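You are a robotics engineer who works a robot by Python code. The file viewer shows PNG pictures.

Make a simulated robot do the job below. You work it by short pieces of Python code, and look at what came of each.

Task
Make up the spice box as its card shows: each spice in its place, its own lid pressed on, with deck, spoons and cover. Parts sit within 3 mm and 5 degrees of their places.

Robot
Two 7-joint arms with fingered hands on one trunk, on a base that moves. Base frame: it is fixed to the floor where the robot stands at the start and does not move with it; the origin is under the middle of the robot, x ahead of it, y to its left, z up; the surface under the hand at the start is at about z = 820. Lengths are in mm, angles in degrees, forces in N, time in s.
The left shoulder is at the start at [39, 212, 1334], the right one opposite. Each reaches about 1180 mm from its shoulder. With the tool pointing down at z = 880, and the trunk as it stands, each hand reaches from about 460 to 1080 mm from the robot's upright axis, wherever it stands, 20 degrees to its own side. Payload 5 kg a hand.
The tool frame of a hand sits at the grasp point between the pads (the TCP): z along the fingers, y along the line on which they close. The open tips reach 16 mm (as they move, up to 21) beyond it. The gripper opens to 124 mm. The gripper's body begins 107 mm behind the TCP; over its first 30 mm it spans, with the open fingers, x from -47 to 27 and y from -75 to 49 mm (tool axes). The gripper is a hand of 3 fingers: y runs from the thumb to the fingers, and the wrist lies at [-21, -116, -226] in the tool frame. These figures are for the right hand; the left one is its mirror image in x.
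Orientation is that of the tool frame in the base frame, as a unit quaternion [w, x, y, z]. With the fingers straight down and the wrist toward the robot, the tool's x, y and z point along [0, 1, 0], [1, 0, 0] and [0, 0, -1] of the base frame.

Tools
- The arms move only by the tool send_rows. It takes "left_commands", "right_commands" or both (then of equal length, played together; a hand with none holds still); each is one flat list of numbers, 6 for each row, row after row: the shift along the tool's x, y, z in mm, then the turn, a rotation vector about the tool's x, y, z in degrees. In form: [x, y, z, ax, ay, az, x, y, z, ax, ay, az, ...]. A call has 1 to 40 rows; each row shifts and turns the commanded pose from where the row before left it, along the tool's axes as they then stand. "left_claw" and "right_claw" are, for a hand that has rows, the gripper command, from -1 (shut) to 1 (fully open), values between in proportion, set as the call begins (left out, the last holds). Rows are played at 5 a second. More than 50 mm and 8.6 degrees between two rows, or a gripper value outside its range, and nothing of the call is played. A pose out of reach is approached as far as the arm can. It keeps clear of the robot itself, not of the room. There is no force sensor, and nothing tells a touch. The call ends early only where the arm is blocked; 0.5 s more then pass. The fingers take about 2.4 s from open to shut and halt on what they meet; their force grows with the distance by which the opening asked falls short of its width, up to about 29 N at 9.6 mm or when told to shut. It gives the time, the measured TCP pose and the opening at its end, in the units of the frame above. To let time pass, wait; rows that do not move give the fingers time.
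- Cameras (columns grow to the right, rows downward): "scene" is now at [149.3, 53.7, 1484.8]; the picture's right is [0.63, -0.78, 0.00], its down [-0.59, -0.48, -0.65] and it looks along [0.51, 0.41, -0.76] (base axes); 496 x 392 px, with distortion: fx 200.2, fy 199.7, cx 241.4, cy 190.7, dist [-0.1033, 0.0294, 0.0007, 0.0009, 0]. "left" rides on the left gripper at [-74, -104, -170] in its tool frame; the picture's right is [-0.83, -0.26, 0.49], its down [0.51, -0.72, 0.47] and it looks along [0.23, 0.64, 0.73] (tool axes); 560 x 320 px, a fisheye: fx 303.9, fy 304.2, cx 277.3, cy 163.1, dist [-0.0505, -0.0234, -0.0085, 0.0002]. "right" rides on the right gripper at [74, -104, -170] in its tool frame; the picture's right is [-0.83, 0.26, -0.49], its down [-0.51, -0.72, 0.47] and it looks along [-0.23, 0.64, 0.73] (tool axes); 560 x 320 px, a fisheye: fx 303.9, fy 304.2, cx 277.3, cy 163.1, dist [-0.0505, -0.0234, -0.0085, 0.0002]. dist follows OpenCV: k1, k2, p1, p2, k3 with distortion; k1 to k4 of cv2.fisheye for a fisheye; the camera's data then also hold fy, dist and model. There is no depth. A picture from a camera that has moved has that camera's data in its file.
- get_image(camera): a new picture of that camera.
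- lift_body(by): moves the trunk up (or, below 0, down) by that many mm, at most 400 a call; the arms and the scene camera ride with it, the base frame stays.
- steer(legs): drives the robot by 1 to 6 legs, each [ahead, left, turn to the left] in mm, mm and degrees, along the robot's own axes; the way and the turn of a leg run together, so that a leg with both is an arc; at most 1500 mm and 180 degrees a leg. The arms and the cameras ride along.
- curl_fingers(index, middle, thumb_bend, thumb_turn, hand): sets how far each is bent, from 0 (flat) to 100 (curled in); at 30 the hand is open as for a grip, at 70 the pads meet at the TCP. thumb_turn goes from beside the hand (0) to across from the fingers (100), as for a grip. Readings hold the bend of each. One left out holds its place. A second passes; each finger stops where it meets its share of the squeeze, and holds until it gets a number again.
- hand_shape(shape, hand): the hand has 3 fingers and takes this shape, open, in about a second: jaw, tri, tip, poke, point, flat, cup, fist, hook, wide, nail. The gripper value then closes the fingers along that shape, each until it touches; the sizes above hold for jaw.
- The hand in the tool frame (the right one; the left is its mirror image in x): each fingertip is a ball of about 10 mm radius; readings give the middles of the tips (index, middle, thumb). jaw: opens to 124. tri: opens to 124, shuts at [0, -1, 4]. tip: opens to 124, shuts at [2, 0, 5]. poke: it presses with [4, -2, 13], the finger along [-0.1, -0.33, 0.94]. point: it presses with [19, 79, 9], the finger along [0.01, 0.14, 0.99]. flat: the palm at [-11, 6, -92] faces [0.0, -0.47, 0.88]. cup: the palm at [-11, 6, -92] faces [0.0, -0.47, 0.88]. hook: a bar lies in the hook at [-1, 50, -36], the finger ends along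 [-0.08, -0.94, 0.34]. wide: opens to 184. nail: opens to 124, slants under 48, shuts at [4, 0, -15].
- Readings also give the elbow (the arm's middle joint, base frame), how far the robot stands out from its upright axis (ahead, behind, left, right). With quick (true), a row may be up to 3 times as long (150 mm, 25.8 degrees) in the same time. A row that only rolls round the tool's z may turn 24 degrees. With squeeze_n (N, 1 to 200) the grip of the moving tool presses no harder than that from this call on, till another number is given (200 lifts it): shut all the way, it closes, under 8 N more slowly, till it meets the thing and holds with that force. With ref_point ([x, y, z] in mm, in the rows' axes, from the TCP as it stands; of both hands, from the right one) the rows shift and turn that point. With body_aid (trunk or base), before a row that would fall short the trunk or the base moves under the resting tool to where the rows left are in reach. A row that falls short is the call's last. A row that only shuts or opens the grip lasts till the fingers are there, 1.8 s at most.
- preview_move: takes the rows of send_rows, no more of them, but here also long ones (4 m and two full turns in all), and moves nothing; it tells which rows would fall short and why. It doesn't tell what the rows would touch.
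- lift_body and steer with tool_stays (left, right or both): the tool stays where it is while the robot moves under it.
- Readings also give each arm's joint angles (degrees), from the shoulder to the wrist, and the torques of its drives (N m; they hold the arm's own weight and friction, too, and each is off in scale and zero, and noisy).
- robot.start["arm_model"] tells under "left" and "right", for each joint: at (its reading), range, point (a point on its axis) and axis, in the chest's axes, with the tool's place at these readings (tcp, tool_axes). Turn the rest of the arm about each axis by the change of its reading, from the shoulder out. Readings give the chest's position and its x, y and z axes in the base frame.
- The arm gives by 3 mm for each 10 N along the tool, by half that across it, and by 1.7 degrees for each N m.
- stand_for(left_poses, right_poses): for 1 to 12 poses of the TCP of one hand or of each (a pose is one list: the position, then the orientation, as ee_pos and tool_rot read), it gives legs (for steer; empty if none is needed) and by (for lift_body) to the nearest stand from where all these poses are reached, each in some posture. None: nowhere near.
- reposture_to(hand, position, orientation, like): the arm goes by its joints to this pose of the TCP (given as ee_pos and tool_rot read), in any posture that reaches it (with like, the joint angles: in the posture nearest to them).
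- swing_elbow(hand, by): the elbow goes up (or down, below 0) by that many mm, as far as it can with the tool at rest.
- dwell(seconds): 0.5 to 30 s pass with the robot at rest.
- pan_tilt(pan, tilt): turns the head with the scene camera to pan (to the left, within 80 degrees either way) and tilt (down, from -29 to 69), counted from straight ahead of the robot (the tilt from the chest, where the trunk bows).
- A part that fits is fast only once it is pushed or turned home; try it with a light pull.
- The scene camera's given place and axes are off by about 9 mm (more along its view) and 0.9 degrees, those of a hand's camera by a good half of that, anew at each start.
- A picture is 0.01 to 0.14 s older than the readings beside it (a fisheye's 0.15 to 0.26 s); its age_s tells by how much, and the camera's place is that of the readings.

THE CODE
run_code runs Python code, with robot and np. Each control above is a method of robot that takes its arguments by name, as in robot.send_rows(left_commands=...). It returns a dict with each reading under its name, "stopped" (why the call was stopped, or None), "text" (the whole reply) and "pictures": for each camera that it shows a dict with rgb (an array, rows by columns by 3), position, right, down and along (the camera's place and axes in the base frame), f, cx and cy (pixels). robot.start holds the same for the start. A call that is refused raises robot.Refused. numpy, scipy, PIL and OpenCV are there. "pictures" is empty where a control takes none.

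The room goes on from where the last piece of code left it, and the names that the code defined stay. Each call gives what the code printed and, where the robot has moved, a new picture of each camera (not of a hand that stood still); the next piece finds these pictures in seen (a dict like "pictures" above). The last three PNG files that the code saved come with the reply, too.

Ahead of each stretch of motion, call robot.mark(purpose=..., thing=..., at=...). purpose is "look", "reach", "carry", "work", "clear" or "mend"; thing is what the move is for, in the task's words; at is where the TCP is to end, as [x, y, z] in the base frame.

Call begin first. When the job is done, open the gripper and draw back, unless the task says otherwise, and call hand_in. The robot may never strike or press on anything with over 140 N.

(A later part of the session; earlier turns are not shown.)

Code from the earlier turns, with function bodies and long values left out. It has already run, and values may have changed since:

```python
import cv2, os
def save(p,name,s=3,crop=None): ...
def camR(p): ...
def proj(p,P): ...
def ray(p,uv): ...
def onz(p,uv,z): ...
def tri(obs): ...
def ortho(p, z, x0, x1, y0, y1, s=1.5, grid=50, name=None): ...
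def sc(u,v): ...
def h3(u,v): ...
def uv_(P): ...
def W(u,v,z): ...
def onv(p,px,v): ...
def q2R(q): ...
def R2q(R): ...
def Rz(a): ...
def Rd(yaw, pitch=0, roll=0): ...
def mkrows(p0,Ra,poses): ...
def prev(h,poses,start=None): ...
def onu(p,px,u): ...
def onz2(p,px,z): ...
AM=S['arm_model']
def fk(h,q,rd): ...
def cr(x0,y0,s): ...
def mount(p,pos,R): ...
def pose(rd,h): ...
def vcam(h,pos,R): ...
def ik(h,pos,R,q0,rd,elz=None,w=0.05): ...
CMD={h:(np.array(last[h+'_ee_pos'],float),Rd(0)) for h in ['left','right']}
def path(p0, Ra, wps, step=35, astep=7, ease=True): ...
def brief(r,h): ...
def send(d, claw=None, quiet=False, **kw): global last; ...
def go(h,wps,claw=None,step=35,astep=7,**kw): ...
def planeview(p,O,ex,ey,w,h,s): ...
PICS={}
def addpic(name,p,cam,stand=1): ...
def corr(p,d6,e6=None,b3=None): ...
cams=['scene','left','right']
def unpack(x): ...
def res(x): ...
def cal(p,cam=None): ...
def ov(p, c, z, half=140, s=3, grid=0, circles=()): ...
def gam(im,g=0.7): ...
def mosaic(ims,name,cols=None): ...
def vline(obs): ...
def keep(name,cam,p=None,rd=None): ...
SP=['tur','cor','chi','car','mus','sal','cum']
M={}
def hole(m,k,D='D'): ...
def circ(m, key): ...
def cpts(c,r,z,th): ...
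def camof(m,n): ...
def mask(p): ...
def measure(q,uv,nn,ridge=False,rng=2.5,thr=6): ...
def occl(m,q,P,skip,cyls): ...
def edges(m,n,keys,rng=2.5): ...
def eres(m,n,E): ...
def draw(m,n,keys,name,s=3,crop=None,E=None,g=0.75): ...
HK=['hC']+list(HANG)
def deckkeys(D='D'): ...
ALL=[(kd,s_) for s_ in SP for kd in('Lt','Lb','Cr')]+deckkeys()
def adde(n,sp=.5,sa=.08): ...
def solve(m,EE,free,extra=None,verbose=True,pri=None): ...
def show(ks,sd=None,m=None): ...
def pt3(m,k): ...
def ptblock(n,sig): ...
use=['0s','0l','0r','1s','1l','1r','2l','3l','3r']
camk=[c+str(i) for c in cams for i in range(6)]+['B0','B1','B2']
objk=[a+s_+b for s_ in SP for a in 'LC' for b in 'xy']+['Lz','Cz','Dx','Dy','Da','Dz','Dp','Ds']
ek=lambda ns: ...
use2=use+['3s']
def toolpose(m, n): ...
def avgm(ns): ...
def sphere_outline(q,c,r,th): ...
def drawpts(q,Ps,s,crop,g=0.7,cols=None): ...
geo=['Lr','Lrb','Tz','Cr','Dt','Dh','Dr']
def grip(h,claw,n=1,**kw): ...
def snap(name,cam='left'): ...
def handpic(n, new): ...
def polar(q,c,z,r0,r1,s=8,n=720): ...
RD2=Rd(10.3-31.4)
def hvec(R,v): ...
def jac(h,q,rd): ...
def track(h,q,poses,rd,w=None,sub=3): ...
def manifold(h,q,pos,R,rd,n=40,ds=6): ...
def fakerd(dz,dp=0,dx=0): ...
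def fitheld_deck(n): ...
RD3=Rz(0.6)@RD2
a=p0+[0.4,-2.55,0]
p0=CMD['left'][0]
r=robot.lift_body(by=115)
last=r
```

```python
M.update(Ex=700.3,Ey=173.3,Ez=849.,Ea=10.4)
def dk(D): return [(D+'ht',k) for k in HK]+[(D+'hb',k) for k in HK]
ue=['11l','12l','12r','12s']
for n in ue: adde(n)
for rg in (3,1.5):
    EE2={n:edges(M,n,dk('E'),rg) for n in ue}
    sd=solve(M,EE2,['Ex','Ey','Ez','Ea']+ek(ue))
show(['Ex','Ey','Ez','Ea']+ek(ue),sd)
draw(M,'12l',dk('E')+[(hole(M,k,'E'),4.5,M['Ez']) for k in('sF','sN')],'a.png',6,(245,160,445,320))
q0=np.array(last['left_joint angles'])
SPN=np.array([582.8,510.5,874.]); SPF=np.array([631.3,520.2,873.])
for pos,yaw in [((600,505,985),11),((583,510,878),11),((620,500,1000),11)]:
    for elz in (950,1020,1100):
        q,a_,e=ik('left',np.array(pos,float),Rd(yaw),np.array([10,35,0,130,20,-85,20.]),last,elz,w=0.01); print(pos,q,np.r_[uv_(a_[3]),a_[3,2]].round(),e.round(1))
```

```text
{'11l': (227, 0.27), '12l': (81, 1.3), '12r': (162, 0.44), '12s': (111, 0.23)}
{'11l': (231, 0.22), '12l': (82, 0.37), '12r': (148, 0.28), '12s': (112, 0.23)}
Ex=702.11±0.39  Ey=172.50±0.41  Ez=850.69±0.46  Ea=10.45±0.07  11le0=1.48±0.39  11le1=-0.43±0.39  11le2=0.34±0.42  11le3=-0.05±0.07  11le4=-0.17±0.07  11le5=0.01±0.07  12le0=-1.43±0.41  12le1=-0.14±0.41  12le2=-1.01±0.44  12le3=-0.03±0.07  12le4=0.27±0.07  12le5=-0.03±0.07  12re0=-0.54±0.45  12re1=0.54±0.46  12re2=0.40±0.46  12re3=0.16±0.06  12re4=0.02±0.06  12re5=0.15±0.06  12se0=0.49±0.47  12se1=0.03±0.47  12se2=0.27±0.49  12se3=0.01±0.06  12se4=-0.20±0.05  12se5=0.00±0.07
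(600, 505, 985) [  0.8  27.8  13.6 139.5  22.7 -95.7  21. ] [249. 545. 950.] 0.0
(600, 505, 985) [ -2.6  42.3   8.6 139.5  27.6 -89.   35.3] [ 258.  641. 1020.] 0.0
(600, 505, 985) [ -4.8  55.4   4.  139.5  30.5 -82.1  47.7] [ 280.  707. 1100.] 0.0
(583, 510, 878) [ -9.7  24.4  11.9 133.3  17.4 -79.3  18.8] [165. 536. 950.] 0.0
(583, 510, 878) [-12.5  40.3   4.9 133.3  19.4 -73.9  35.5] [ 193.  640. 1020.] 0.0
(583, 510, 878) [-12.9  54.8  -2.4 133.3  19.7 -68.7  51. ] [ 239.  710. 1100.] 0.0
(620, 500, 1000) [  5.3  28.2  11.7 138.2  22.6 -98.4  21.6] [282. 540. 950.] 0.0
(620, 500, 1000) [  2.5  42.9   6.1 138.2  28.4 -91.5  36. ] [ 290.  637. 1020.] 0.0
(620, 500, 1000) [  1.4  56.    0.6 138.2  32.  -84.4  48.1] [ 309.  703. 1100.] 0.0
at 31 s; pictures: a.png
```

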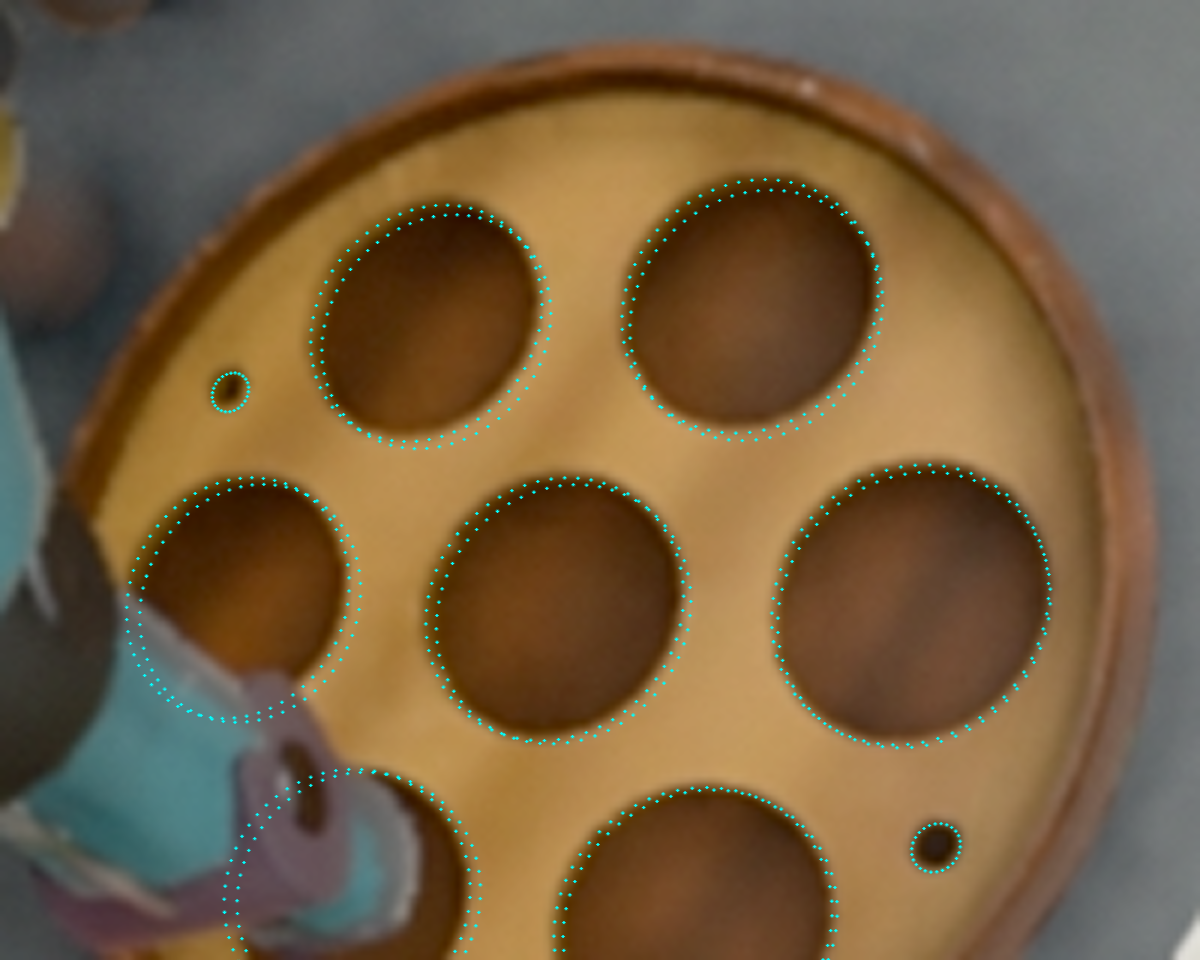

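```python
def rd_at(bx,by,hd,rd=None):
    rd=dict(rd or last); b=np.array(rd['robot x, y, heading']); Rr=Rz(hd-b[2])
    rd['chest position']=(Rr@(np.array(rd['chest position'])-[b[0],b[1],0])+[bx,by,0]).tolist()
    rd['chest axes']=(Rr@np.array(rd['chest axes']).T).T.tolist(); rd['robot x, y, heading']=[bx,by,hd]; return rd
def armpts(pts):
    P=[];r_=[]
    for f in np.linspace(0,1,7): P.append(pts[1]+(pts[3]-pts[1])*f); r_.append(65 if f<.9 else 85)
    for f in np.linspace(0,1,7)[1:]: P.append(pts[3]+(pts[5]-pts[3])*f); r_.append(85 if .3<f<.8 else 65)
    return np.array(P),np.array(r_)
def clear(pts,rd):
    P,r_=armpts(pts); U=uv_(P); z=P[:,2]
    def boxd(du,dv,dz=0*z-1): 
        A=np.stack([du,dv,dz],-1); return np.linalg.norm(np.maximum(A,0),axis=1)+np.minimum(A.max(1),0)
    b=np.array(rd['robot x, y, heading'][:2])
    return dict(lsh=(boxd(U[:,0]-181,545-U[:,1],0*z-1e3)-r_).min(),rsh=(boxd(765-U[:,0],U[:,1]+205,0*z-1e3)-r_).min(),wall=(946-U[:,1]-r_).min(),
        tab=(boxd(578-U[:,0],0*z-1e3,z-885)-r_).min(),body=(np.linalg.norm(P[4:,:2]-b,axis=1)-170-r_[4:]).min())
def simseq(h,q,start,seq,rd,verbose=True):
    p0,Ra=start; worst={}
    for nm,wps in seq:
        ps=path(p0,Ra,[(np.array(w[0],float),w[1]) for w in wps],70,12); cl={}; qs=[]
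        for po in ps:
            q=track(h,q,[po],rd,sub=1)[0][0]; J,t,R,pts=jac(h,q,rd); qs.append(q)
            for k,v in clear(pts,rd).items(): cl[k]=min(cl.get(k,1e9),v)
        lo,hi=np.array(AM[h]['range']).T; qs=np.array(qs); mg=np.minimum(qs-lo,hi-qs).min(0); cl['jl']=mg.min()
        p0,Ra=ps[-1]
        if verbose: print(nm.ljust(6),q.round(),np.r_[uv_(pts[3]),pts[3,2]].round(),{k:int(v) for k,v in cl.items()},'j',mg.argmin()+1)
        for k,v in cl.items(): worst[k]=min(worst.get(k,1e9),v)
    return q,{k:int(v) for k,v in worst.items()}
def xy(k): return np.array([M[k+'x'],M[k+'y']])
def hop(a,ya,b,yb,za=None,zb=None,H=950): return [(np.r_[a[:2],H],Rd(ya)),(np.r_[b[:2],H],Rd(yb)),(np.r_[b[:2],zb],Rd(yb))]
PLACE=dict(cor='hNL',cum='hNR',mus='hL',tur='hC',chi='hR',sal='hFL',car='hFR')
stops=[('spN',SPN,11,878),('sN',hole(M,'sN','E'),11,890),('spF',SPF,11,878),('sF',hole(M,'sF','E'),11,890)]
for s_,yl,yc in [('cor',45,0),('cum',45,45),('mus',-5,0),('tur',0,-5),('chi',5,0),('sal',50,10),('car',10,-60)]:
    stops+=[('L'+s_,xy('L'+s_),yl,840),('C'+s_,xy('C'+s_),yc,880),(PLACE[s_],hole(M,PLACE[s_],'E'),10,890)]
stops+=[('knob',np.array([603,684.]),30,900),('cover',xy('E'),0,935)]
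seq=[(b[0],hop(a[1],a[2],b[1],b[2],a[3],b[3])) for a,b in zip(stops[:-1],stops[1:])]
for bu,bv,hd in [(172,111,0),(172,10,0)]:
    b=W(bu,bv,0); rd=rd_at(b[0],b[1],hd)
    q,a_,e=ik('left',np.r_[SPN[:2],878],Rd(11),np.array([-10,10,20,130,10,-85,5.]),rd,930,w=0.01)
    print('stand',bu,bv,hd,q,np.r_[uv_(a_[3]),a_[3,2]].round(),clear(a_,rd))
    print(simseq('left',q,(np.r_[SPN[:2],878],Rd(11)),seq,rd)[1])
```

```text
stand 172 111 0 [ -8.1  18.6  14.5 133.2  16.3 -81.2  12.5] [161. 493. 930.] {'lsh': np.float64(-32.561784652805045), 'rsh': np.float64(578.5042553818653), 'wall': np.float64(368.43821534719496), 'tab': np.float64(136.17549580664374), 'body': np.float64(87.15662836016645)}
sN     [  7.   3. -31. 129. -23. -96.  34.] [240. 315. 890.] {'lsh': -40, 'rsh': 292, 'wall': 353, 'tab': 133, 'body': -57, 'jl': 2} j 4
spF    [ -2.  20.  13. 128.  16. -82.  12.] [212. 492. 925.] {'lsh': -23, 'rsh': 292, 'wall': 356, 'tab': 103, 'body': -51, 'jl': 5} j 4
sF     [ 25.   3. -23. 109. -12. -91.  32.] [386. 290. 916.] {'lsh': -16, 'rsh': 196, 'wall': 356, 'tab': 46, 'body': 12, 'jl': 11} j 4
Lcor   [  9.  30.  36.  90.  17. -71.  14.] [310. 562. 967.] {'lsh': 43, 'rsh': 196, 'wall': 156, 'tab': 58, 'body': 17, 'jl': 16} j 6
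Ccor   [ 33.   6. -21.  96.   0. -82.  22.] [452. 303. 944.] {'lsh': 51, 'rsh': 209, 'wall': 156, 'tab': 28, 'body': 49, 'jl': 22} j 6
hNL    [ 10.   9. -29. 129. -16. -96.  35.] [276. 360. 894.] {'lsh': 123, 'rsh': 209, 'wall': 501, 'tab': 39, 'body': -4, 'jl': 10} j 6
Lcum   [  6.  38.  39.  80.  27. -65.   9.] [ 300.  620. 1007.] {'lsh': -24, 'rsh': 299, 'wall': 57, 'tab': 77, 'body': 4, 'jl': 6} j 4
Ccum   [ -6.  27.  41. 110.  21. -78.  19.] [198. 566. 963.] {'lsh': -68, 'rsh': 679, 'wall': 57, 'tab': 117, 'body': 137, 'jl': 29} j 4
hNR    [ 14.   4. -35. 123. -20. -97.  39.] [300. 313. 895.] {'lsh': -62, 'rsh': 247, 'wall': 201, 'tab': 109, 'body': -21, 'jl': 4} j 4
Lmus   [ 51.  -1. -23.  60.   4. -63.  17.] [ 558.  223. 1032.] {'lsh': 171, 'rsh': 136, 'wall': 567, 'tab': 36, 'body': -18, 'jl': 9} j 6
Cmus   [ 15.  19.  -8. 118.  12. -83.  16.] [339. 447. 922.] {'lsh': 100, 'rsh': 136, 'wall': 414, 'tab': 32, 'body': 80, 'jl': 21} j 4
hL     [ 14.  10. -22. 124.  -9. -93.  32.] [312. 370. 900.] {'lsh': 133, 'rsh': 296, 'wall': 417, 'tab': 74, 'body': 30, 'jl': 13} j 6
Ltur   [ 36.  10. -16.  85.   7. -72.  15.] [481. 341. 962.] {'lsh': 167, 'rsh': 278, 'wall': 506, 'tab': 26, 'body': 31, 'jl': 13} j 6
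Ctur   [ 40.   1. -25.  85.   1. -77.  21.] [492. 249. 973.] {'lsh': 171, 'rsh': 129, 'wall': 520, 'tab': 31, 'body': 47, 'jl': 23} j 2
hC     [ 18.   6. -29. 120. -14. -95.  36.] [332. 325. 901.] {'lsh': 171, 'rsh': 129, 'wall': 536, 'tab': 37, 'body': 10, 'jl': 12} j 6
Lchi   [  3.  19.  -9. 125.   5. -80.  23.] [248. 467. 915.] {'lsh': 17, 'rsh': 235, 'wall': 393, 'tab': 73, 'body': 10, 'jl': 10} j 4
Cchi   [ 29.  13. -18. 102.   6. -82.  20.] [434. 367. 939.] {'lsh': 37, 'rsh': 288, 'wall': 395, 'tab': 27, 'body': 72, 'jl': 10} j 4
hR     [ 22.   2. -35. 114. -18. -96.  40.] [355. 281. 907.] {'lsh': 171, 'rsh': 179, 'wall': 500, 'tab': 48, 'body': -5, 'jl': 12} j 6
Lsal   [ -9.  29.  45. 102.  24. -70.  19.] [175. 585. 978.] {'lsh': -90, 'rsh': 179, 'wall': 126, 'tab': 85, 'body': -4, 'jl': 6} j 4
Csal   [ -7.  24.   3. 136.  11. -82.  24.] [178. 523. 941.] {'lsh': -104, 'rsh': 523, 'wall': 126, 'tab': 140, 'body': 107, 'jl': 2} j 4
hFL    [ 22.   9. -25. 115.  -7. -92.  34.] [375. 348. 914.] {'lsh': -40, 'rsh': 240, 'wall': 332, 'tab': 56, 'body': 38, 'jl': 2} j 4
Lcar   [ 12.  24.   0. 111.  15. -76.  18.] [323. 497. 936.] {'lsh': 64, 'rsh': 240, 'wall': 352, 'tab': 42, 'body': 42, 'jl': 15} j 6
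Ccar   [ 62.  17. -22.  46.  59. -74. -60.] [ 632.  357. 1110.] {'lsh': 82, 'rsh': 398, 'wall': 353, 'tab': 61, 'body': 120, 'jl': 25} j 4
hFR    [ 29.   9. -35. 110.  -8. -94.  44.] [419. 331. 929.] {'lsh': 171, 'rsh': 175, 'wall': 455, 'tab': 37, 'body': 47, 'jl': 14} j 6
knob   [-10.  36.  23. 123.  23. -78.  32.] [ 196.  620. 1002.] {'lsh': -69, 'rsh': 175, 'wall': 226, 'tab': 59, 'body': 52, 'jl': 12} j 4
cover  [ 26.  16. -35. 124.   1. -98.  38.] [411. 392. 932.] {'lsh': -52, 'rsh': 249, 'wall': 226, 'tab': 73, 'body': 76, 'jl': 9} j 4
{'lsh': -104, 'rsh': 129, 'wall': 57, 'tab': 26, 'body': -57, 'jl': 2}
stand 172 10 0 [ -8.7  16.8  29.1 128.7  26.8 -80.2  -0.7] [151. 388. 930.] {'lsh': np.float64(72.31284638832432), 'rsh': np.float64(578.5075812258226), 'wall': np.float64(462.0792848210373), 'tab': np.float64(138.3134168913718), 'body': np.float64(84.40582968119384)}
sN     [ -0.   4. -18. 136. -17. -92.  24.] [186. 246. 893.] {'lsh': 48, 'rsh': 292, 'wall': 449, 'tab': 147, 'body': -43, 'jl': 0} j 4
spF    [ -3.  19.  26. 123.  26. -81.   0.] [202. 395. 927.] {'lsh': 55, 'rsh': 292, 'wall': 445, 'tab': 106, 'body': -38, 'jl': 2} j 4
sF     [ 20.   6. -13. 115.  -7. -89.  24.] [354. 232. 907.] {'lsh': 56, 'rsh': 196, 'wall': 445, 'tab': 51, 'body': 22, 'jl': 14} j 4
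Lcor   [ 14.  35.  42.  77.  21. -67.   2.] [343. 487. 993.] {'lsh': 83, 'rsh': 196, 'wall': 156, 'tab': 62, 'body': 28, 'jl': 18} j 6
Ccor   [ 28.   9. -12. 102.   5. -82.  14.] [424. 245. 932.] {'lsh': 87, 'rsh': 209, 'wall': 156, 'tab': 24, 'body': 57, 'jl': 23} j 6
hNL    [  3.  11. -15. 134.  -8. -91.  26.] [223. 297. 897.] {'lsh': 166, 'rsh': 209, 'wall': 564, 'tab': 52, 'body': 14, 'jl': 5} j 4
Lcum   [ 13.  44.  42.  63.  31. -60.  -4.] [ 346.  545. 1043.] {'lsh': 7, 'rsh': 299, 'wall': 57, 'tab': 88, 'body': 22, 'jl': 4} j 4
Ccum   [ -2.  30.  48.  99.  26. -75.   8.] [227. 484. 974.] {'lsh': -16, 'rsh': 613, 'wall': 57, 'tab': 118, 'body': 152, 'jl': 32} j 6
hNR    [  7.   7. -23. 131. -15. -94.  30.] [248. 257. 892.] {'lsh': -16, 'rsh': 247, 'wall': 201, 'tab': 119, 'body': -12, 'jl': 3} j 4
Lmus   [ 45.   4. -15.  69.   7. -66.   9.] [ 537.  174. 1002.] {'lsh': 240, 'rsh': 136, 'wall': 625, 'tab': 32, 'body': -4, 'jl': 8} j 4
Cmus   [ 11.  20.   5. 118.  19. -82.   5.] [307. 370. 923.] {'lsh': 131, 'rsh': 136, 'wall': 485, 'tab': 33, 'body': 87, 'jl': 21} j 4
hL     [  7.  12.  -9. 129.  -2. -90.  23.] [267. 303. 900.] {'lsh': 150, 'rsh': 296, 'wall': 486, 'tab': 88, 'body': 40, 'jl': 11} j 4
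Ltur   [ 32.  14.  -7.  88.  12. -72.   7.] [459. 279. 953.] {'lsh': 195, 'rsh': 278, 'wall': 566, 'tab': 20, 'body': 43, 'jl': 11} j 4
Ctur   [ 35.   5. -17.  92.   4. -79.  13.] [466. 198. 952.] {'lsh': 268, 'rsh': 129, 'wall': 580, 'tab': 33, 'body': 54, 'jl': 28} j 2
hC     [ 11.   9. -17. 126.  -8. -92.  27.] [288. 267. 897.] {'lsh': 212, 'rsh': 129, 'wall': 593, 'tab': 34, 'body': 23, 'jl': 13} j 4
Lchi   [ -2.  19.   6. 125.  14. -77.  11.] [208. 380. 921.] {'lsh': 81, 'rsh': 235, 'wall': 468, 'tab': 82, 'body': 24, 'jl': 9} j 4
Cchi   [ 25.  16.  -8. 105.  12. -81.  12.] [407. 310. 934.] {'lsh': 81, 'rsh': 288, 'wall': 469, 'tab': 30, 'body': 85, 'jl': 10} j 4
hR     [ 15.   7. -25. 122. -13. -94.  33.] [315. 235. 898.] {'lsh': 252, 'rsh': 179, 'wall': 552, 'tab': 55, 'body': 11, 'jl': 13} j 6
Lsal   [ -5.  33.  51.  88.  29. -67.   7.] [214. 508. 992.] {'lsh': -49, 'rsh': 179, 'wall': 126, 'tab': 96, 'body': 11, 'jl': 7} j 4
Csal   [-12.  21.  19. 133.  22. -79.  11.] [142. 419. 946.] {'lsh': -54, 'rsh': 523, 'wall': 126, 'tab': 147, 'body': 105, 'jl': 5} j 4
hFL    [ 16.  13. -14. 120.  -1. -90.  27.] [337. 295. 909.] {'lsh': 21, 'rsh': 240, 'wall': 422, 'tab': 62, 'body': 53, 'jl': 5} j 4
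Lcar   [  9.  26.  12. 108.  22. -74.   7.] [303. 416. 941.] {'lsh': 91, 'rsh': 240, 'wall': 423, 'tab': 49, 'body': 58, 'jl': 17} j 6
Ccar   [ 60.  22. -17.  46.  60. -78. -66.] [ 623.  303. 1109.] {'lsh': 97, 'rsh': 393, 'wall': 423, 'tab': 75, 'body': 130, 'jl': 28} j 4
hFR    [ 22.  15. -26. 117.  -3. -92.  37.] [382. 293. 922.] {'lsh': 237, 'rsh': 175, 'wall': 505, 'tab': 53, 'body': 66, 'jl': 15} j 6
knob   [-11.  35.  33. 115.  31. -74.  20.] [ 186.  522. 1005.] {'lsh': -66, 'rsh': 175, 'wall': 323, 'tab': 66, 'body': 71, 'jl': 14} j 4
cover  [ 19.  23. -24. 129.   7. -95.  32.] [365. 359. 933.] {'lsh': -66, 'rsh': 249, 'wall': 323, 'tab': 94, 'body': 100, 'jl': 10} j 4
{'lsh': -66, 'rsh': 129, 'wall': 57, 'tab': 20, 'body': -43, 'jl': 0}
at 31 s; pictures: none, as the robot has not moved
```

```python
def clear(pts,rd):
    P,r_=armpts(pts); U=uv_(P); z=P[:,2]
    def boxd(du,dv,dz): 
        A=np.stack([du,dv,dz],-1); return np.linalg.norm(np.maximum(A,0),axis=1)+np.minimum(A.max(1),0)
    b=np.array(rd['robot x, y, heading'][:2]); big=0*z-1e3
    ls=np.minimum.reduce([boxd(U[:,0]-181,545-U[:,1],z-1110),boxd(U[:,0]-181,545-U[:,1],1524-z),boxd(U[:,0]-50,570-U[:,1],big),boxd(U[:,0]-185,890-U[:,1],big)])
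    return dict(lsh=(ls-r_).min(),rsh=(boxd(765-U[:,0],U[:,1]+205,big)-r_).min(),wall=(946-U[:,1]-r_).min(),
        tab=(boxd(578-U[:,0],big,z-885)-r_).min(),body=(np.linalg.norm(P[4:,:2]-b,axis=1)-170-r_[4:]).min())
for bu,bv,hd,elz,vb in [(172,111,0,1200,True),(172,111,0,1160,False),(172,111,0,1240,False),(200,111,12,1200,False)]:
    b=W(bu,bv,0); rd=rd_at(b[0],b[1],hd)
    q,a_,e=ik('left',np.r_[SPN[:2],878],Rd(11),np.array([-10,65,0,130,20,-65,55.]),rd,elz,w=0.01)
    print('stand',bu,bv,hd,q,np.r_[uv_(a_[3]),a_[3,2]].round())
    print(simseq('left',q,(np.r_[SPN[:2],878],Rd(11)),seq,rd,vb)[1])
```

```text
stand 172 111 0 [ -7.   70.8 -16.4 133.2  18.3 -62.9  68.9] [ 307.  756. 1200.]
sN     [  28.   25.  -54.  129.   -5. -104.   66.] [422. 453. 952.] {'lsh': 77, 'rsh': 292, 'wall': 89, 'tab': 64, 'body': 66, 'jl': 2} j 4
spF    [  1.  66. -17. 128.  23. -64.  61.] [ 320.  736. 1160.] {'lsh': 62, 'rsh': 292, 'wall': 109, 'tab': 64, 'body': 72, 'jl': 3} j 6
sF     [ 40.  23. -47. 109.   7. -92.  59.] [505. 427. 993.] {'lsh': 77, 'rsh': 196, 'wall': 109, 'tab': 45, 'body': 133, 'jl': 11} j 4
Lcor   [-14.  72.   5.  90.  38. -48.  62.] [ 297.  764. 1219.] {'lsh': 62, 'rsh': 196, 'wall': 87, 'tab': 47, 'body': 139, 'jl': 16} j 6
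Ccor   [-70. 159.  41.  96.  42. -43. 110.] [ 704.  367. 1421.] {'lsh': 60, 'rsh': 208, 'wall': 80, 'tab': 155, 'body': 207, 'jl': -12} j 2
hNL    [-71. 158.  41. 129.  32. -74. 138.] [ 704.  377. 1413.] {'lsh': 217, 'rsh': 208, 'wall': 459, 'tab': 167, 'body': 141, 'jl': -11} j 2
Lcum   [-37. 101.  -9.  80.  41. -16.  95.] [ 408.  758. 1401.] {'lsh': 86, 'rsh': 299, 'wall': 57, 'tab': 115, 'body': 141, 'jl': -9} j 2
Ccum   [ 13. 103. -53. 110.  23. -36. 113.] [ 342.  773. 1453.] {'lsh': 63, 'rsh': 679, 'wall': 57, 'tab': 155, 'body': 279, 'jl': 29} j 4
hNR    [  38.   25.  -61.  123.    1. -103.   72.] [486. 436. 983.] {'lsh': 63, 'rsh': 247, 'wall': 84, 'tab': 43, 'body': 101, 'jl': 4} j 4
Lmus   [ 61.  12. -53.  60.  23. -59.  36.] [ 618.  302. 1087.] {'lsh': 204, 'rsh': 136, 'wall': 441, 'tab': 43, 'body': 108, 'jl': 5} j 6
Cmus   [ 33.  50. -43. 118.  24. -71.  52.] [ 452.  629. 1084.] {'lsh': 144, 'rsh': 136, 'wall': 226, 'tab': 107, 'body': 146, 'jl': 21} j 4
hL     [ 35.  37. -52. 124.   9. -93.  67.] [ 473.  532. 1018.] {'lsh': 158, 'rsh': 296, 'wall': 226, 'tab': 81, 'body': 163, 'jl': 15} j 6
Ltur   [ 49.  30. -48.  85.  24. -65.  41.] [ 558.  469. 1056.] {'lsh': 173, 'rsh': 278, 'wall': 336, 'tab': 81, 'body': 169, 'jl': 15} j 6
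Ctur   [ 54.  18. -54.  85.  19. -73.  46.] [ 589.  360. 1054.] {'lsh': 217, 'rsh': 129, 'wall': 380, 'tab': 84, 'body': 143, 'jl': 35} j 6
hC     [ 39.  29. -56. 120.   6. -97.  69.] [ 498.  465. 1002.] {'lsh': 186, 'rsh': 129, 'wall': 395, 'tab': 56, 'body': 150, 'jl': 11} j 6
Lchi   [ 24.  53. -46. 125.  13. -74.  64.] [ 405.  652. 1077.] {'lsh': 113, 'rsh': 235, 'wall': 200, 'tab': 56, 'body': 154, 'jl': 10} j 4
Cchi   [ 45.  35. -48. 102.  22. -75.  48.] [ 531.  510. 1052.] {'lsh': 125, 'rsh': 288, 'wall': 200, 'tab': 88, 'body': 187, 'jl': 10} j 4
hR     [ 42.  21. -60. 114.   4. -99.  70.] [516. 398. 994.] {'lsh': 206, 'rsh': 179, 'wall': 348, 'tab': 40, 'body': 124, 'jl': 9} j 6
Lsal   [  3. 103. -54. 102.  14. -28. 127.] [ 355.  770. 1450.] {'lsh': 62, 'rsh': 179, 'wall': 88, 'tab': 44, 'body': 128, 'jl': 6} j 4
Csal   [ -7.  34.  -2. 136.  12. -80.  35.] [203. 590. 978.] {'lsh': -62, 'rsh': 523, 'wall': 98, 'tab': 144, 'body': 153, 'jl': 2} j 4
hFL    [ 26.  16. -31. 115.  -3. -93.  42.] [407. 391. 931.] {'lsh': -24, 'rsh': 240, 'wall': 264, 'tab': 50, 'body': 74, 'jl': 2} j 4
Lcar   [ 12.  33.  -7. 111.  18. -73.  27.] [336. 553. 968.] {'lsh': 70, 'rsh': 240, 'wall': 294, 'tab': 55, 'body': 78, 'jl': 14} j 6
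Ccar   [ 63.  19. -29.  46.  65. -71. -59.] [ 635.  371. 1119.] {'lsh': 82, 'rsh': 398, 'wall': 294, 'tab': 81, 'body': 158, 'jl': 25} j 4
hFR    [ 33.  15. -41. 110.  -3. -95.  51.] [455. 367. 949.] {'lsh': 200, 'rsh': 175, 'wall': 424, 'tab': 38, 'body': 81, 'jl': 13} j 6
knob   [-16.  48.  19. 123.  26. -72.  46.] [ 203.  693. 1077.] {'lsh': -63, 'rsh': 175, 'wall': 156, 'tab': 40, 'body': 85, 'jl': 12} j 4
cover  [ 32.  23. -42. 124.   6. -97.  47.] [454. 434. 962.] {'lsh': -52, 'rsh': 249, 'wall': 155, 'tab': 57, 'body': 115, 'jl': 9} j 4
{'lsh': -63, 'rsh': 129, 'wall': 57, 'tab': 38, 'body': 66, 'jl': -12}
stand 172 111 0 [-10.7  64.6  -9.6 133.2  19.1 -65.1  61.7] [ 278.  743. 1160.]
{'lsh': -69, 'rsh': 129, 'wall': 57, 'tab': 37, 'body': 41, 'jl': -12}
stand 172 111 0 [  1.6  76.7 -28.  133.2  17.2 -60.9  76.2] [ 337.  763. 1240.]
{'lsh': 53, 'rsh': 129, 'wall': 57, 'tab': 42, 'body': 69, 'jl': -11}
stand 200 111 12 [ 34.6  69.6 -59.1 131.8  19.2 -63.4  69.7] [ 312.  760. 1200.]
{'lsh': 6, 'rsh': 129, 'wall': 46, 'tab': 51, 'body': 58, 'jl': 4}
at 31 s; pictures: none, as the robot has not moved
```

```python
pos=np.array([590,512,965.]); Rs=Rd(11)
q1,a_,e=ik('left',pos,Rs,np.array([-5,65,0,135,25,-70,55.]),last,1240,w=0.01); print(q1,e)
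for f in np.linspace(0,1,9):
    pts,t,R=fk('left',q0+(q1-q0)*f,last); print(t,np.r_[uv_(pts[3]),pts[3,2]].round(),{k:int(v) for k,v in clear(pts,last).items()},R[:,2].round(2))
qq,w=simseq('left',q1,(pos,Rs),[('down',[(np.r_[SPN[:2],878],Rs)])]+seq[:4],last)
print(proj(vcam('left',pos,Rs),np.array([SPN,SPF,[607,515,838]])))
```

```text
[-10.1  75.1  -3.5 139.   29.2 -68.3  66.9] 0.00019409988061690217
[ 702.2  170.8 1004.2] [ 671.  466. 1484.] {'lsh': 210, 'rsh': 270, 'wall': 395, 'tab': 279, 'body': 228} [ 0.  0. -1.]
[ 731.3  283.  1025.3] [ 632.  539. 1506.] {'lsh': 196, 'rsh': 334, 'wall': 321, 'tab': 297, 'body': 245} [ 0.1  0.1 -1. ]
[ 735.7  383.7 1043.1] [ 582.  607. 1513.] {'lsh': 173, 'rsh': 403, 'wall': 253, 'tab': 310, 'body': 259} [ 0.1  0.2 -1. ]
[ 720.7  466.7 1052.1] [ 528.  666. 1503.] {'lsh': 152, 'rsh': 466, 'wall': 194, 'tab': 316, 'body': 272} [ 0.1  0.2 -1. ]
[ 693.2  527.3 1049.4] [ 472.  715. 1476.] {'lsh': 135, 'rsh': 519, 'wall': 146, 'tab': 313, 'body': 283} [ 0.1  0.2 -1. ]
[ 660.8  562.5 1035.4] [ 419.  750. 1433.] {'lsh': 124, 'rsh': 559, 'wall': 110, 'tab': 301, 'body': 291} [ 0.1  0.2 -1. ]
[ 630.  571. 1013.] [ 374.  771. 1377.] {'lsh': 128, 'rsh': 582, 'wall': 89, 'tab': 282, 'body': 295} [ 0.   0.1 -1. ]
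[605.6 553.4 987.5] [ 339.  777. 1311.] {'lsh': 105, 'rsh': 587, 'wall': 83, 'tab': 261, 'body': 280} [ 0.   0.1 -1. ]
[590. 512. 965.] [ 317.  767. 1240.] {'lsh': 94, 'rsh': 576, 'wall': 93, 'tab': 240, 'body': 256} [-0. -0. -1.]
down   [-10.  67. -12. 133.  19. -64.  65.] [ 291.  749. 1179.] {'lsh': 44, 'rsh': 577, 'wall': 101, 'tab': 154, 'body': 250, 'jl': 7} j 4
sN     [  28.   25.  -54.  129.   -4. -104.   66.] [426. 454. 955.] {'lsh': 68, 'rsh': 292, 'wall': 93, 'tab': 62, 'body': 67, 'jl': 2} j 4
spF    [  1.  67. -18. 128.  23. -64.  62.] [ 324.  738. 1167.] {'lsh': 68, 'rsh': 292, 'wall': 106, 'tab': 62, 'body': 74, 'jl': 3} j 6
sF     [ 40.  24. -47. 109.   7. -92.  59.] [506. 428. 994.] {'lsh': 85, 'rsh': 196, 'wall': 107, 'tab': 45, 'body': 134, 'jl': 10} j 4
Lcor   [-14.  72.   4.  90.  38. -47.  63.] [ 299.  766. 1225.] {'lsh': 61, 'rsh': 196, 'wall': 86, 'tab': 48, 'body': 140, 'jl': 16} j 6
[[323.7 260.4]
 [307.6 218.2]
 [328.6 247.1]]
at 31 s; pictures: none, as the robot has not moved
```

```python
q1,a_,e=ik('left',pos,Rs,q1,last,1250,w=0.01); print(q1)
robot.mark(purpose="reach",thing="spoon",at=pos.tolist())
r=robot.reposture_to(hand='left',position=pos.tolist(),orientation=R2q(Rs),like=q1.tolist()); last=r
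CMD['left']=(pos,Rs); brief(r,'left'); print(r['text'])
snap('13l');snap('13s','scene');snap('13r','right')
save(gam(PICS['13l']['rgb']),'a.png',10,(270,190,390,310))
```

```text
[ -9.7  76.5  -4.6 139.   29.  -67.6  68.3]
left t 36.0 stop None pos [590.2 512.6 964.3] err [ 0.2  0.6 -0.7] rot [0.2 0.  0.1] w 106.3 elbow uvz [ 317.  766. 1238.]
   q [-8.4, 74.6, -5.5, 138.6, 29.1, -68.9, 66.6] tips [[-8.4, 62.7, 5.1], [15.1, 62.5, 5.7], [0.3, -63.6, 2.9]] bend [35.0, 36.0, 37.0, 98.0] base [146.1, 143.6, -0.1] chest [139.5, 142.6, 1374.5]
time_s: 36.0
left_ee_pos: [590.2, 512.6, 964.3]
left_tool_rot: [-0.001, 0.635, 0.772, 0.001]
left_gripper_width: 106.3
left_shape: jaw
left_bend: [35.0, 36.0, 37.0, 98.0]
left_fingertips: [[-8.4, 62.7, 5.1], [15.1, 62.5, 5.7], [0.3, -63.6, 2.9]]
left_joint angles: [-8.4, 74.6, -5.5, 138.6, 29.1, -68.9, 66.6]
left_joint torques: [9.27, 17.92, 14.03, 5.11, -0.77, 1.16, 0.19]
left_elbow: [154.8, 814.3, 1237.8]
right_ee_pos: [570.7, -199.8, 1035.3]
right_tool_rot: [0.035, 0.382, 0.92, 0.082]
right_gripper_width: 123.7
right_shape: jaw
right_bend: [30.0, 30.0, 30.0, 97.0]
right_fingertips: [[8.8, 71.2, 4.4], [-16.6, 71.9, 5.2], [0.0, -71.7, 2.3]]
right_joint angles: [-1.8, 115.4, -27.4, 133.6, 44.1, 2.7, 36.9]
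right_joint torques: [18.26, 29.86, 9.03, 2.17, 0.23, 1.21, -0.25]
right_elbow: [223.4, -508.9, 1550.0]
trunk travel left (down, up): [-554.0, 10.0]
robot x, y, heading: [146.1, 143.6, -0.1]
stands out: [534.0, 260.0, 764.0, 745.0]
chest position: [139.5, 142.6, 1374.5]
chest axes: [[0.9876, -0.0015, -0.157], [0.0015, 1.0, 0.0], [0.157, -0.0003, 0.9876]]
head pan, tilt: [28.1, 38.0]
at 36 s; pictures: scene, left, a.png
```

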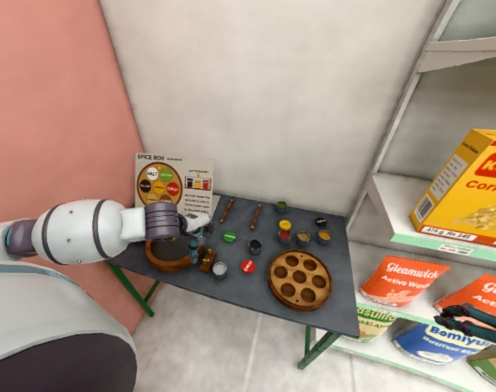

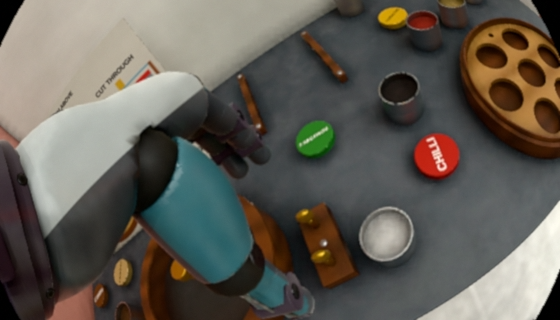

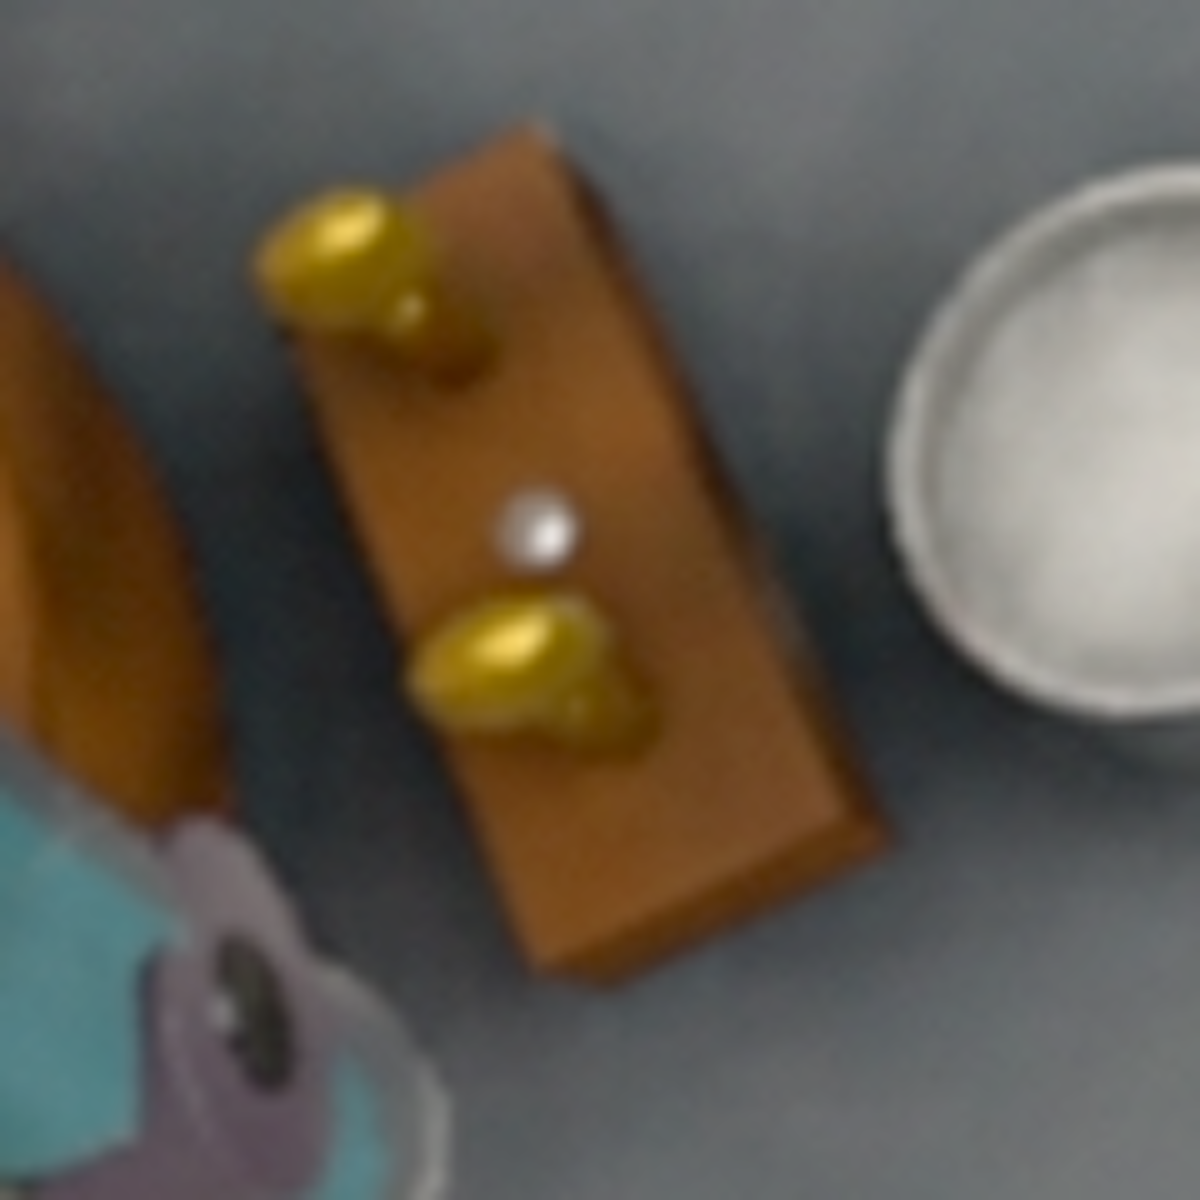

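```python
NOD=[(kd,s_) for s_ in SP for kd in('Lt','Lb','Cr')]
KEYS={n:ALL for n in use2}
KEYS['6l']=[('Cr','tur'),('Cr','cor'),('Lt','mus'),('Lb','mus')]
for n in ['13l','13r','12r']: adde(n); KEYS[n]=NOD+dk('E')
for n in ['11l','12l']: KEYS[n]=dk('E')
PICS['13l']['occ']=[[(0,0),(330,0),(330,20),(170,70),(0,140)]]
for n in PICS:
    if n+'e0' in M and PICS[n]['stand']==1: adde(n,.8,.12)
def bundle(keys,extra_free=(),first=(),its=2):
    ns=list(keys)
    for it in range(its):
        EE={n:edges(M,n,keys[n],4 if (it==0 and n in first) else 1.6) for n in ns}
        sd=solve(M,EE,camk+[c+'b' for c in cams]+objk+geo+['Ex','Ey','Ez','Ea']+list(extra_free)+ek(ns),[ptblock(n,1.) for n in use],verbose=it==its-1)
    return sd,EE
sd,EE=bundle(KEYS,first=['13l','12l','13r'],its=3)
show(camk,sd); show(objk+geo+['Ex','Ey','Ez','Ea'],sd)
for n in KEYS: print(n,np.round([M[k] for k in ek([n])],2).tolist())
draw(M,'13l',KEYS['13l'],'a.png',3,None,EE['13l'])
mosaic([cv2.resize(gam(PICS['13r']['rgb'][0:40,85:135]),None,fx=14,fy=14,interpolation=cv2.INTER_CUBIC),cv2.resize(gam(PICS['9s' if '9s' in PICS else '8s']['rgb'][240:280,165:215]),None,fx=14,fy=14,interpolation=cv2.INTER_CUBIC)],'b.png')
```

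```text
{'0s': (216, 0.35), '0l': (296, 0.29), '0r': (224, 0.18), '1s': (267, 0.31), '1l': (525, 0.23), '1r': (355, 0.17), '2l': (262, 0.26), '3l': (529, 0.2), '3r': (167, 0.38), '3s': (270, 0.36), '4l': (370, 0.2), '6l': (81, 0.2), '13l': (354, 0.15), '13r': (273, 0.31), '12r': (266, 0.3), '11l': (232, 0.17), '12l': (230, 0.34)}
scene0=0.72±2.09  scene1=2.19±2.48  scene2=3.97±2.01  scene3=-0.17±0.14  scene4=0.23±0.14  scene5=0.19±0.10  left0=0.70±1.16  left1=3.63±1.43  left2=-6.90±1.71  left3=0.15±0.06  left4=0.21±0.07  left5=0.46±0.07  right0=-0.15±1.51  right1=-4.44±1.32  right2=7.77±1.72  right3=-0.16±0.08  right4=0.58±0.08  right5=-0.16±0.08  B0=0.79±0.68  B1=-0.39±0.94  B2=0.03±0.06
Lturx=937.28±0.84  Ltury=306.89±0.92  Cturx=927.05±0.83  Ctury=127.83±0.88  Lcorx=644.76±1.38  Lcory=917.85±1.55  Ccorx=878.79±0.78  Ccory=208.21±0.84  Lchix=661.60±0.78  Lchiy=365.38±0.81  Cchix=852.78±0.77  Cchiy=284.00±0.84  Lcarx=753.98±0.84  Lcary=502.12±0.89  Ccarx=1029.48±0.92  Ccary=360.07±1.00  Lmusx=1034.62±0.95  Lmusy=157.00±0.98  Cmusx=745.71±0.77  Cmusy=374.62±0.82  Lsalx=500.15±1.81  Lsaly=927.89±2.31  Csalx=586.15±0.80  Csaly=445.04±0.82  Lcumx=602.86±2.13  Lcumy=1009.90±3.09  Ccumx=547.47±1.72  Ccumy=852.41±2.24  Lz=838.08±2.25  Cz=869.79±2.24  Dx=910.95±0.90  Dy=526.80±0.98  Da=11.66±0.09  Dz=846.04±2.25  Dp=70.00±0.10  Ds=91.21±0.61  Lr=26.83±0.12  Lrb=24.45±0.18  Tz=825.52±2.26  Cr=25.22±0.04  Dt=5.97±0.15  Dh=26.44±0.05  Dr=107.18±0.16  Ex=701.20±0.72  Ey=173.70±0.79  Ez=850.36±2.23  Ea=10.76±0.10
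0s [-0.06, -0.11, -0.05, -0.05, 0.01, -0.03]
0l [0.14, 0.06, 0.29, 0.01, -0.04, 0.02]
0r [-0.03, 0.02, -0.09, 0.03, 0.01, 0.03]
1s [0.09, 0.05, 0.12, 0.04, -0.03, 0.04]
1l [-0.21, -0.19, -0.07, -0.09, 0.01, 0.0]
1r [0.05, 0.95, -0.23, -0.0, 0.08, 0.18]
2l [-0.06, -0.11, 0.05, -0.08, -0.12, -0.05]
3l [0.32, 0.04, 0.04, 0.06, -0.16, -0.08]
3r [0.91, -0.39, 0.3, 0.08, -0.06, -0.38]
3s [0.1, 0.17, -0.01, 0.04, -0.03, 0.03]
4l [0.56, -0.73, 1.48, 0.13, -0.07, -0.06]
6l [0.41, -0.25, 0.59, -0.01, -0.09, -0.03]
13l [-1.37, 0.87, -0.33, 0.04, 0.06, 0.06]
13r [0.6, -0.4, 0.01, -0.05, -0.11, -0.06]
12r [-0.68, 0.36, 0.21, -0.0, 0.04, 0.14]
11l [0.88, -0.48, 0.41, -0.04, -0.13, 0.03]
12l [-1.74, 0.18, -2.94, 0.03, 0.43, 0.01]
at 36 s; pictures: a.png, b.png
```

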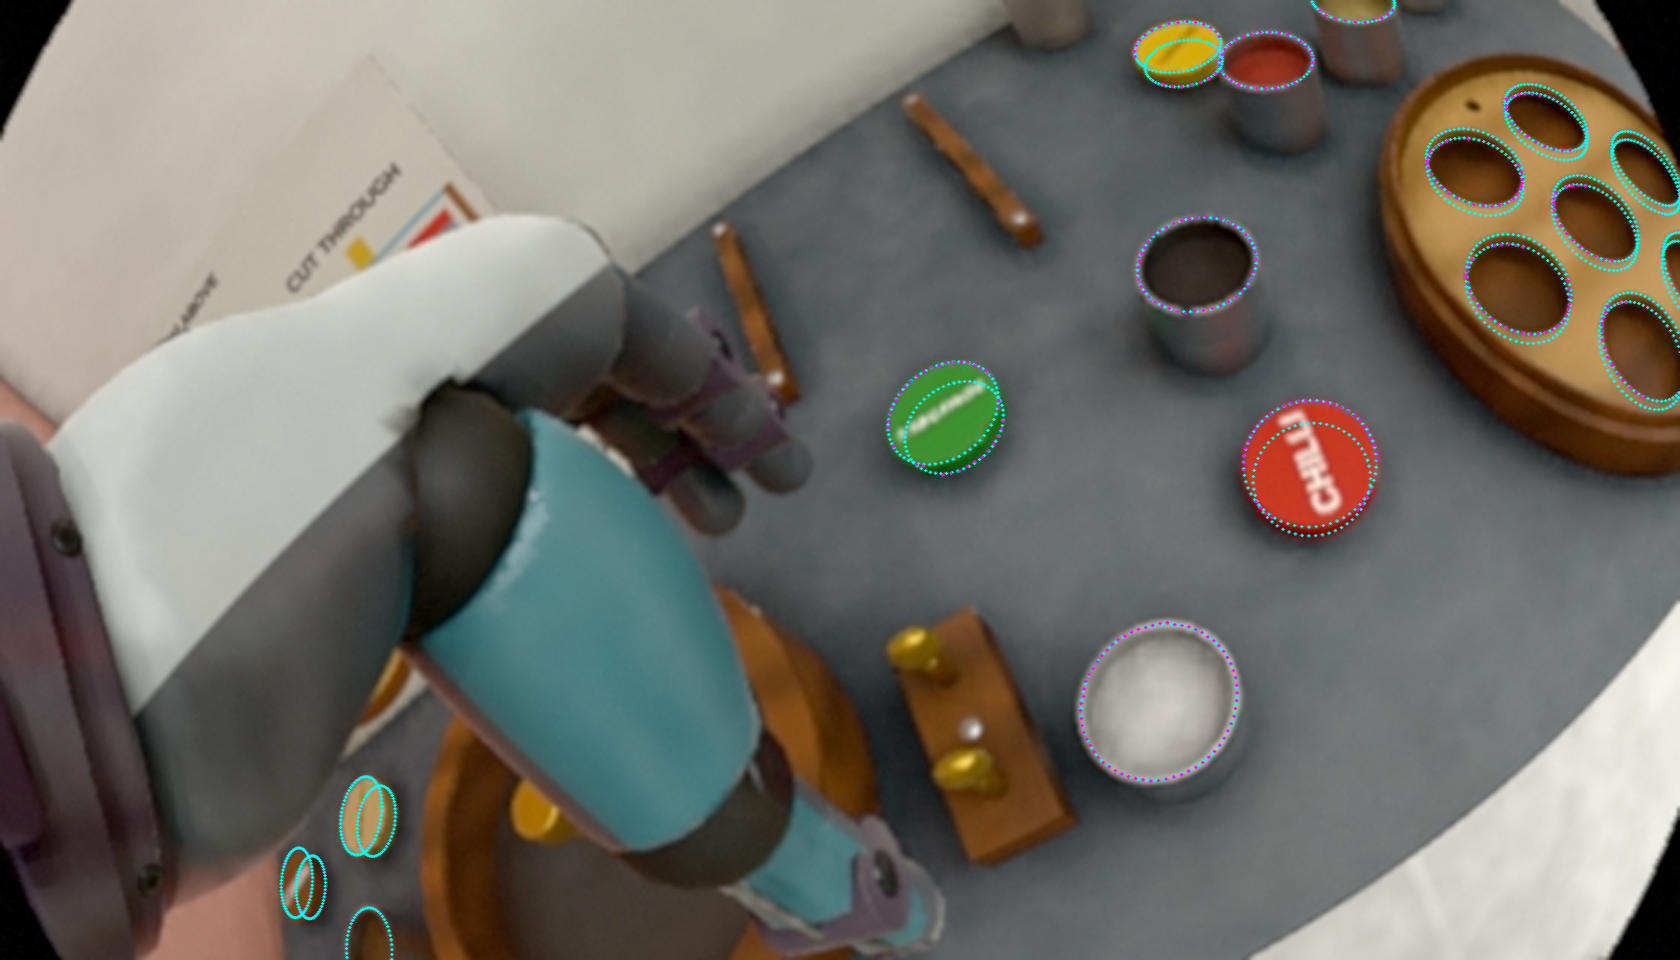

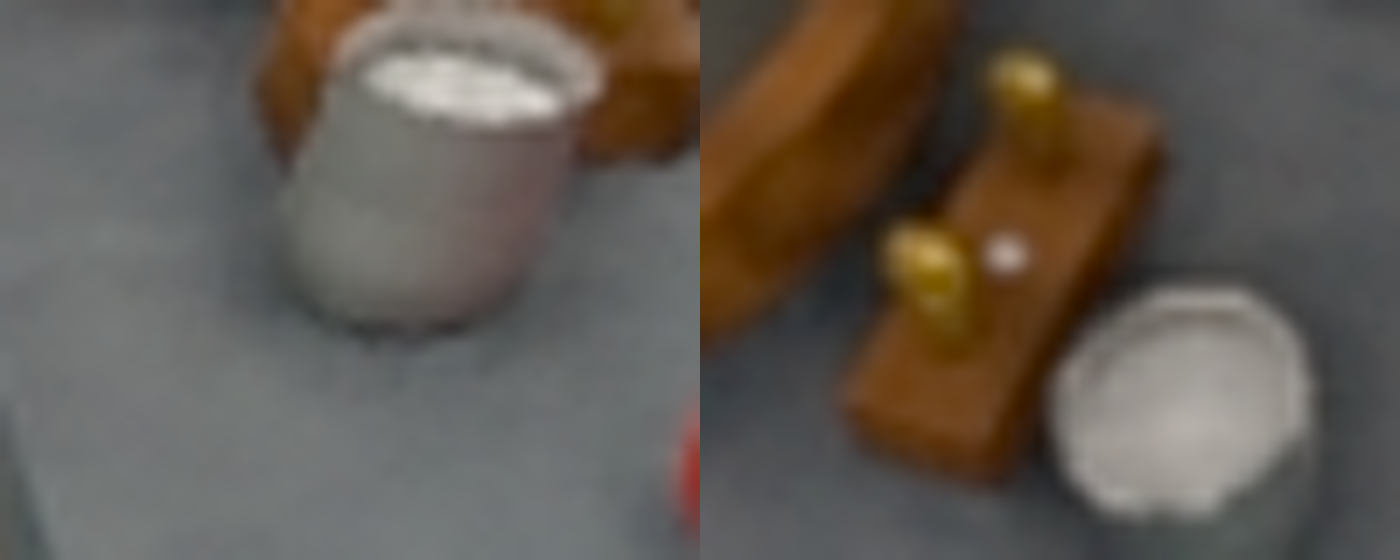

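```python
a13=cr(270,190,10); a1=cr(385,235,10); a0=cr(275,205,10); C_=lambda n:camof(M,n)
for nm,(u13,u1,u0) in dict(FR=((535,122),(250,88),(285,88)),NR=((845,808),(595,492),(558,452)),NL=((538,968),(408,655),(370,575)),screw=((538,528),(337,367),(327,320))).items():
    X_,e=tri([(C_('13l'),a13(*u13)),(C_('1l'),a1(*u1)),(C_('0l'),a0(*u0))]); print(nm,X_,uv_(X_),e)
def ell_outline(q,c,ax,yaw,th,tilt=None):
    A=Rz(yaw)@np.diag(ax)
    if tilt is not None: A=tilt@A
    o=np.linalg.solve(A,q['position']-c); L=np.linalg.norm(o); d=-o/L
    a=np.linalg.solve(A,q['right']); a-=d*(a@d); a/=np.linalg.norm(a); b=np.cross(d,a)
    return c+(-d/L+np.sqrt(1-1/L**2)*(np.cos(th)[:,None]*a+np.sin(th)[:,None]*b))@A.T
M.update(SNx=584.,SNy=511.5,SFx=632.5,SFy=521.3,Sz=873.,Sa=8.5,Sb=4.,Sc=10.,SNa=11.5,SFa=11.5)
def spo(m,q,k,th): return ell_outline(q,np.array([m[k+'x'],m[k+'y'],m['Sz']]),[m['Sb'],m['Sa'],m['Sc']],m[k+'a'],th)
def spblock(n,k,rng):
    q=camof(M,n); th=np.linspace(0,2*np.pi,40,endpoint=False); P=spo(M,q,k,th); uv=proj(q,P); tg=proj(q,spo(M,q,k,th+.01))-uv
    nn=np.stack([tg[:,1],-tg[:,0]],-1); nn/=np.linalg.norm(nn,axis=1,keepdims=True)
    c=np.array([M[k+'x'],M[k+'y'],M['Sz']]); dn=proj(q,c-[0,0,10])-proj(q,c); dn/=np.linalg.norm(dn); nn*=np.sign(((uv-uv.mean(0))*nn).sum(1))[:,None]
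    e,ok,pol,st=measure(q,uv,nn,rng=rng); ok&=(nn@dn<0.55)
    return (lambda m:((proj(camof(m,n),spo(m,camof(m,n),k,th[ok]))-e[ok])*nn[ok]).sum(1)/.5),e[ok]
sk=['SNx','SNy','SFx','SFy','Sz','Sa','Sb','Sc','SNa','SFa']
for rg in (2,1.3,1.1):
    bl={(n,k):spblock(n,k,rg) for n in ['13l','1l','0l'] for k in('SN','SF')}
    sd=solve(M,{},sk,[b for b,e in bl.values()],verbose=False,pri={'Sc':(10,3),'Sa':(8.5,2),'Sb':(4,1.5)})
show(sk,sd)
th=np.linspace(0,2*np.pi,40,endpoint=False); ims=[]
for n,crop in [('13l',(285,200,355,270)),('1l',(385,235,455,305)),('0l',(275,205,345,275))]:
    q=C_(n); ims.append(drawpts(q,[spo(M,q,k,th) for k in('SN','SF')]+[cpts(xy(k),5.5,843,th) for k in('SN','SF')],8,crop,0.6))
mosaic(ims,'a.png')
```

```text
FR [654.1 506.7 843.1] [743.3 363.5] [array([0.3, 0.7]), array([ 0. , -0.3]), array([-0.3, -0.1])]
NR [566.1 487.  841.7] [653.1 362.1] [array([2. , 0.9]), array([-0.2, -0.3]), array([-1.1, -0.1])]
NL [558.3 522.5 846.7] [652.7 398.5] [array([0.1, 0.3]), array([ 0.1, -0.4]), array([-0.1,  0.2])]
screw [605.7 514.  846.9] [697.3 380.5] [array([0.3, 0.4]), array([ 0.1, -0.4]), array([-0.3,  0.2])]
SNx=581.80±0.22  SNy=510.98±0.19  SFx=628.82±0.28  SFy=520.06±0.20  Sz=876.12±0.86  Sa=7.61±0.13  Sb=2.76±0.33  Sc=12.50±0.78  SNa=13.93±1.68  SFa=19.20±2.22
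at 36 s; pictures: a.png
```

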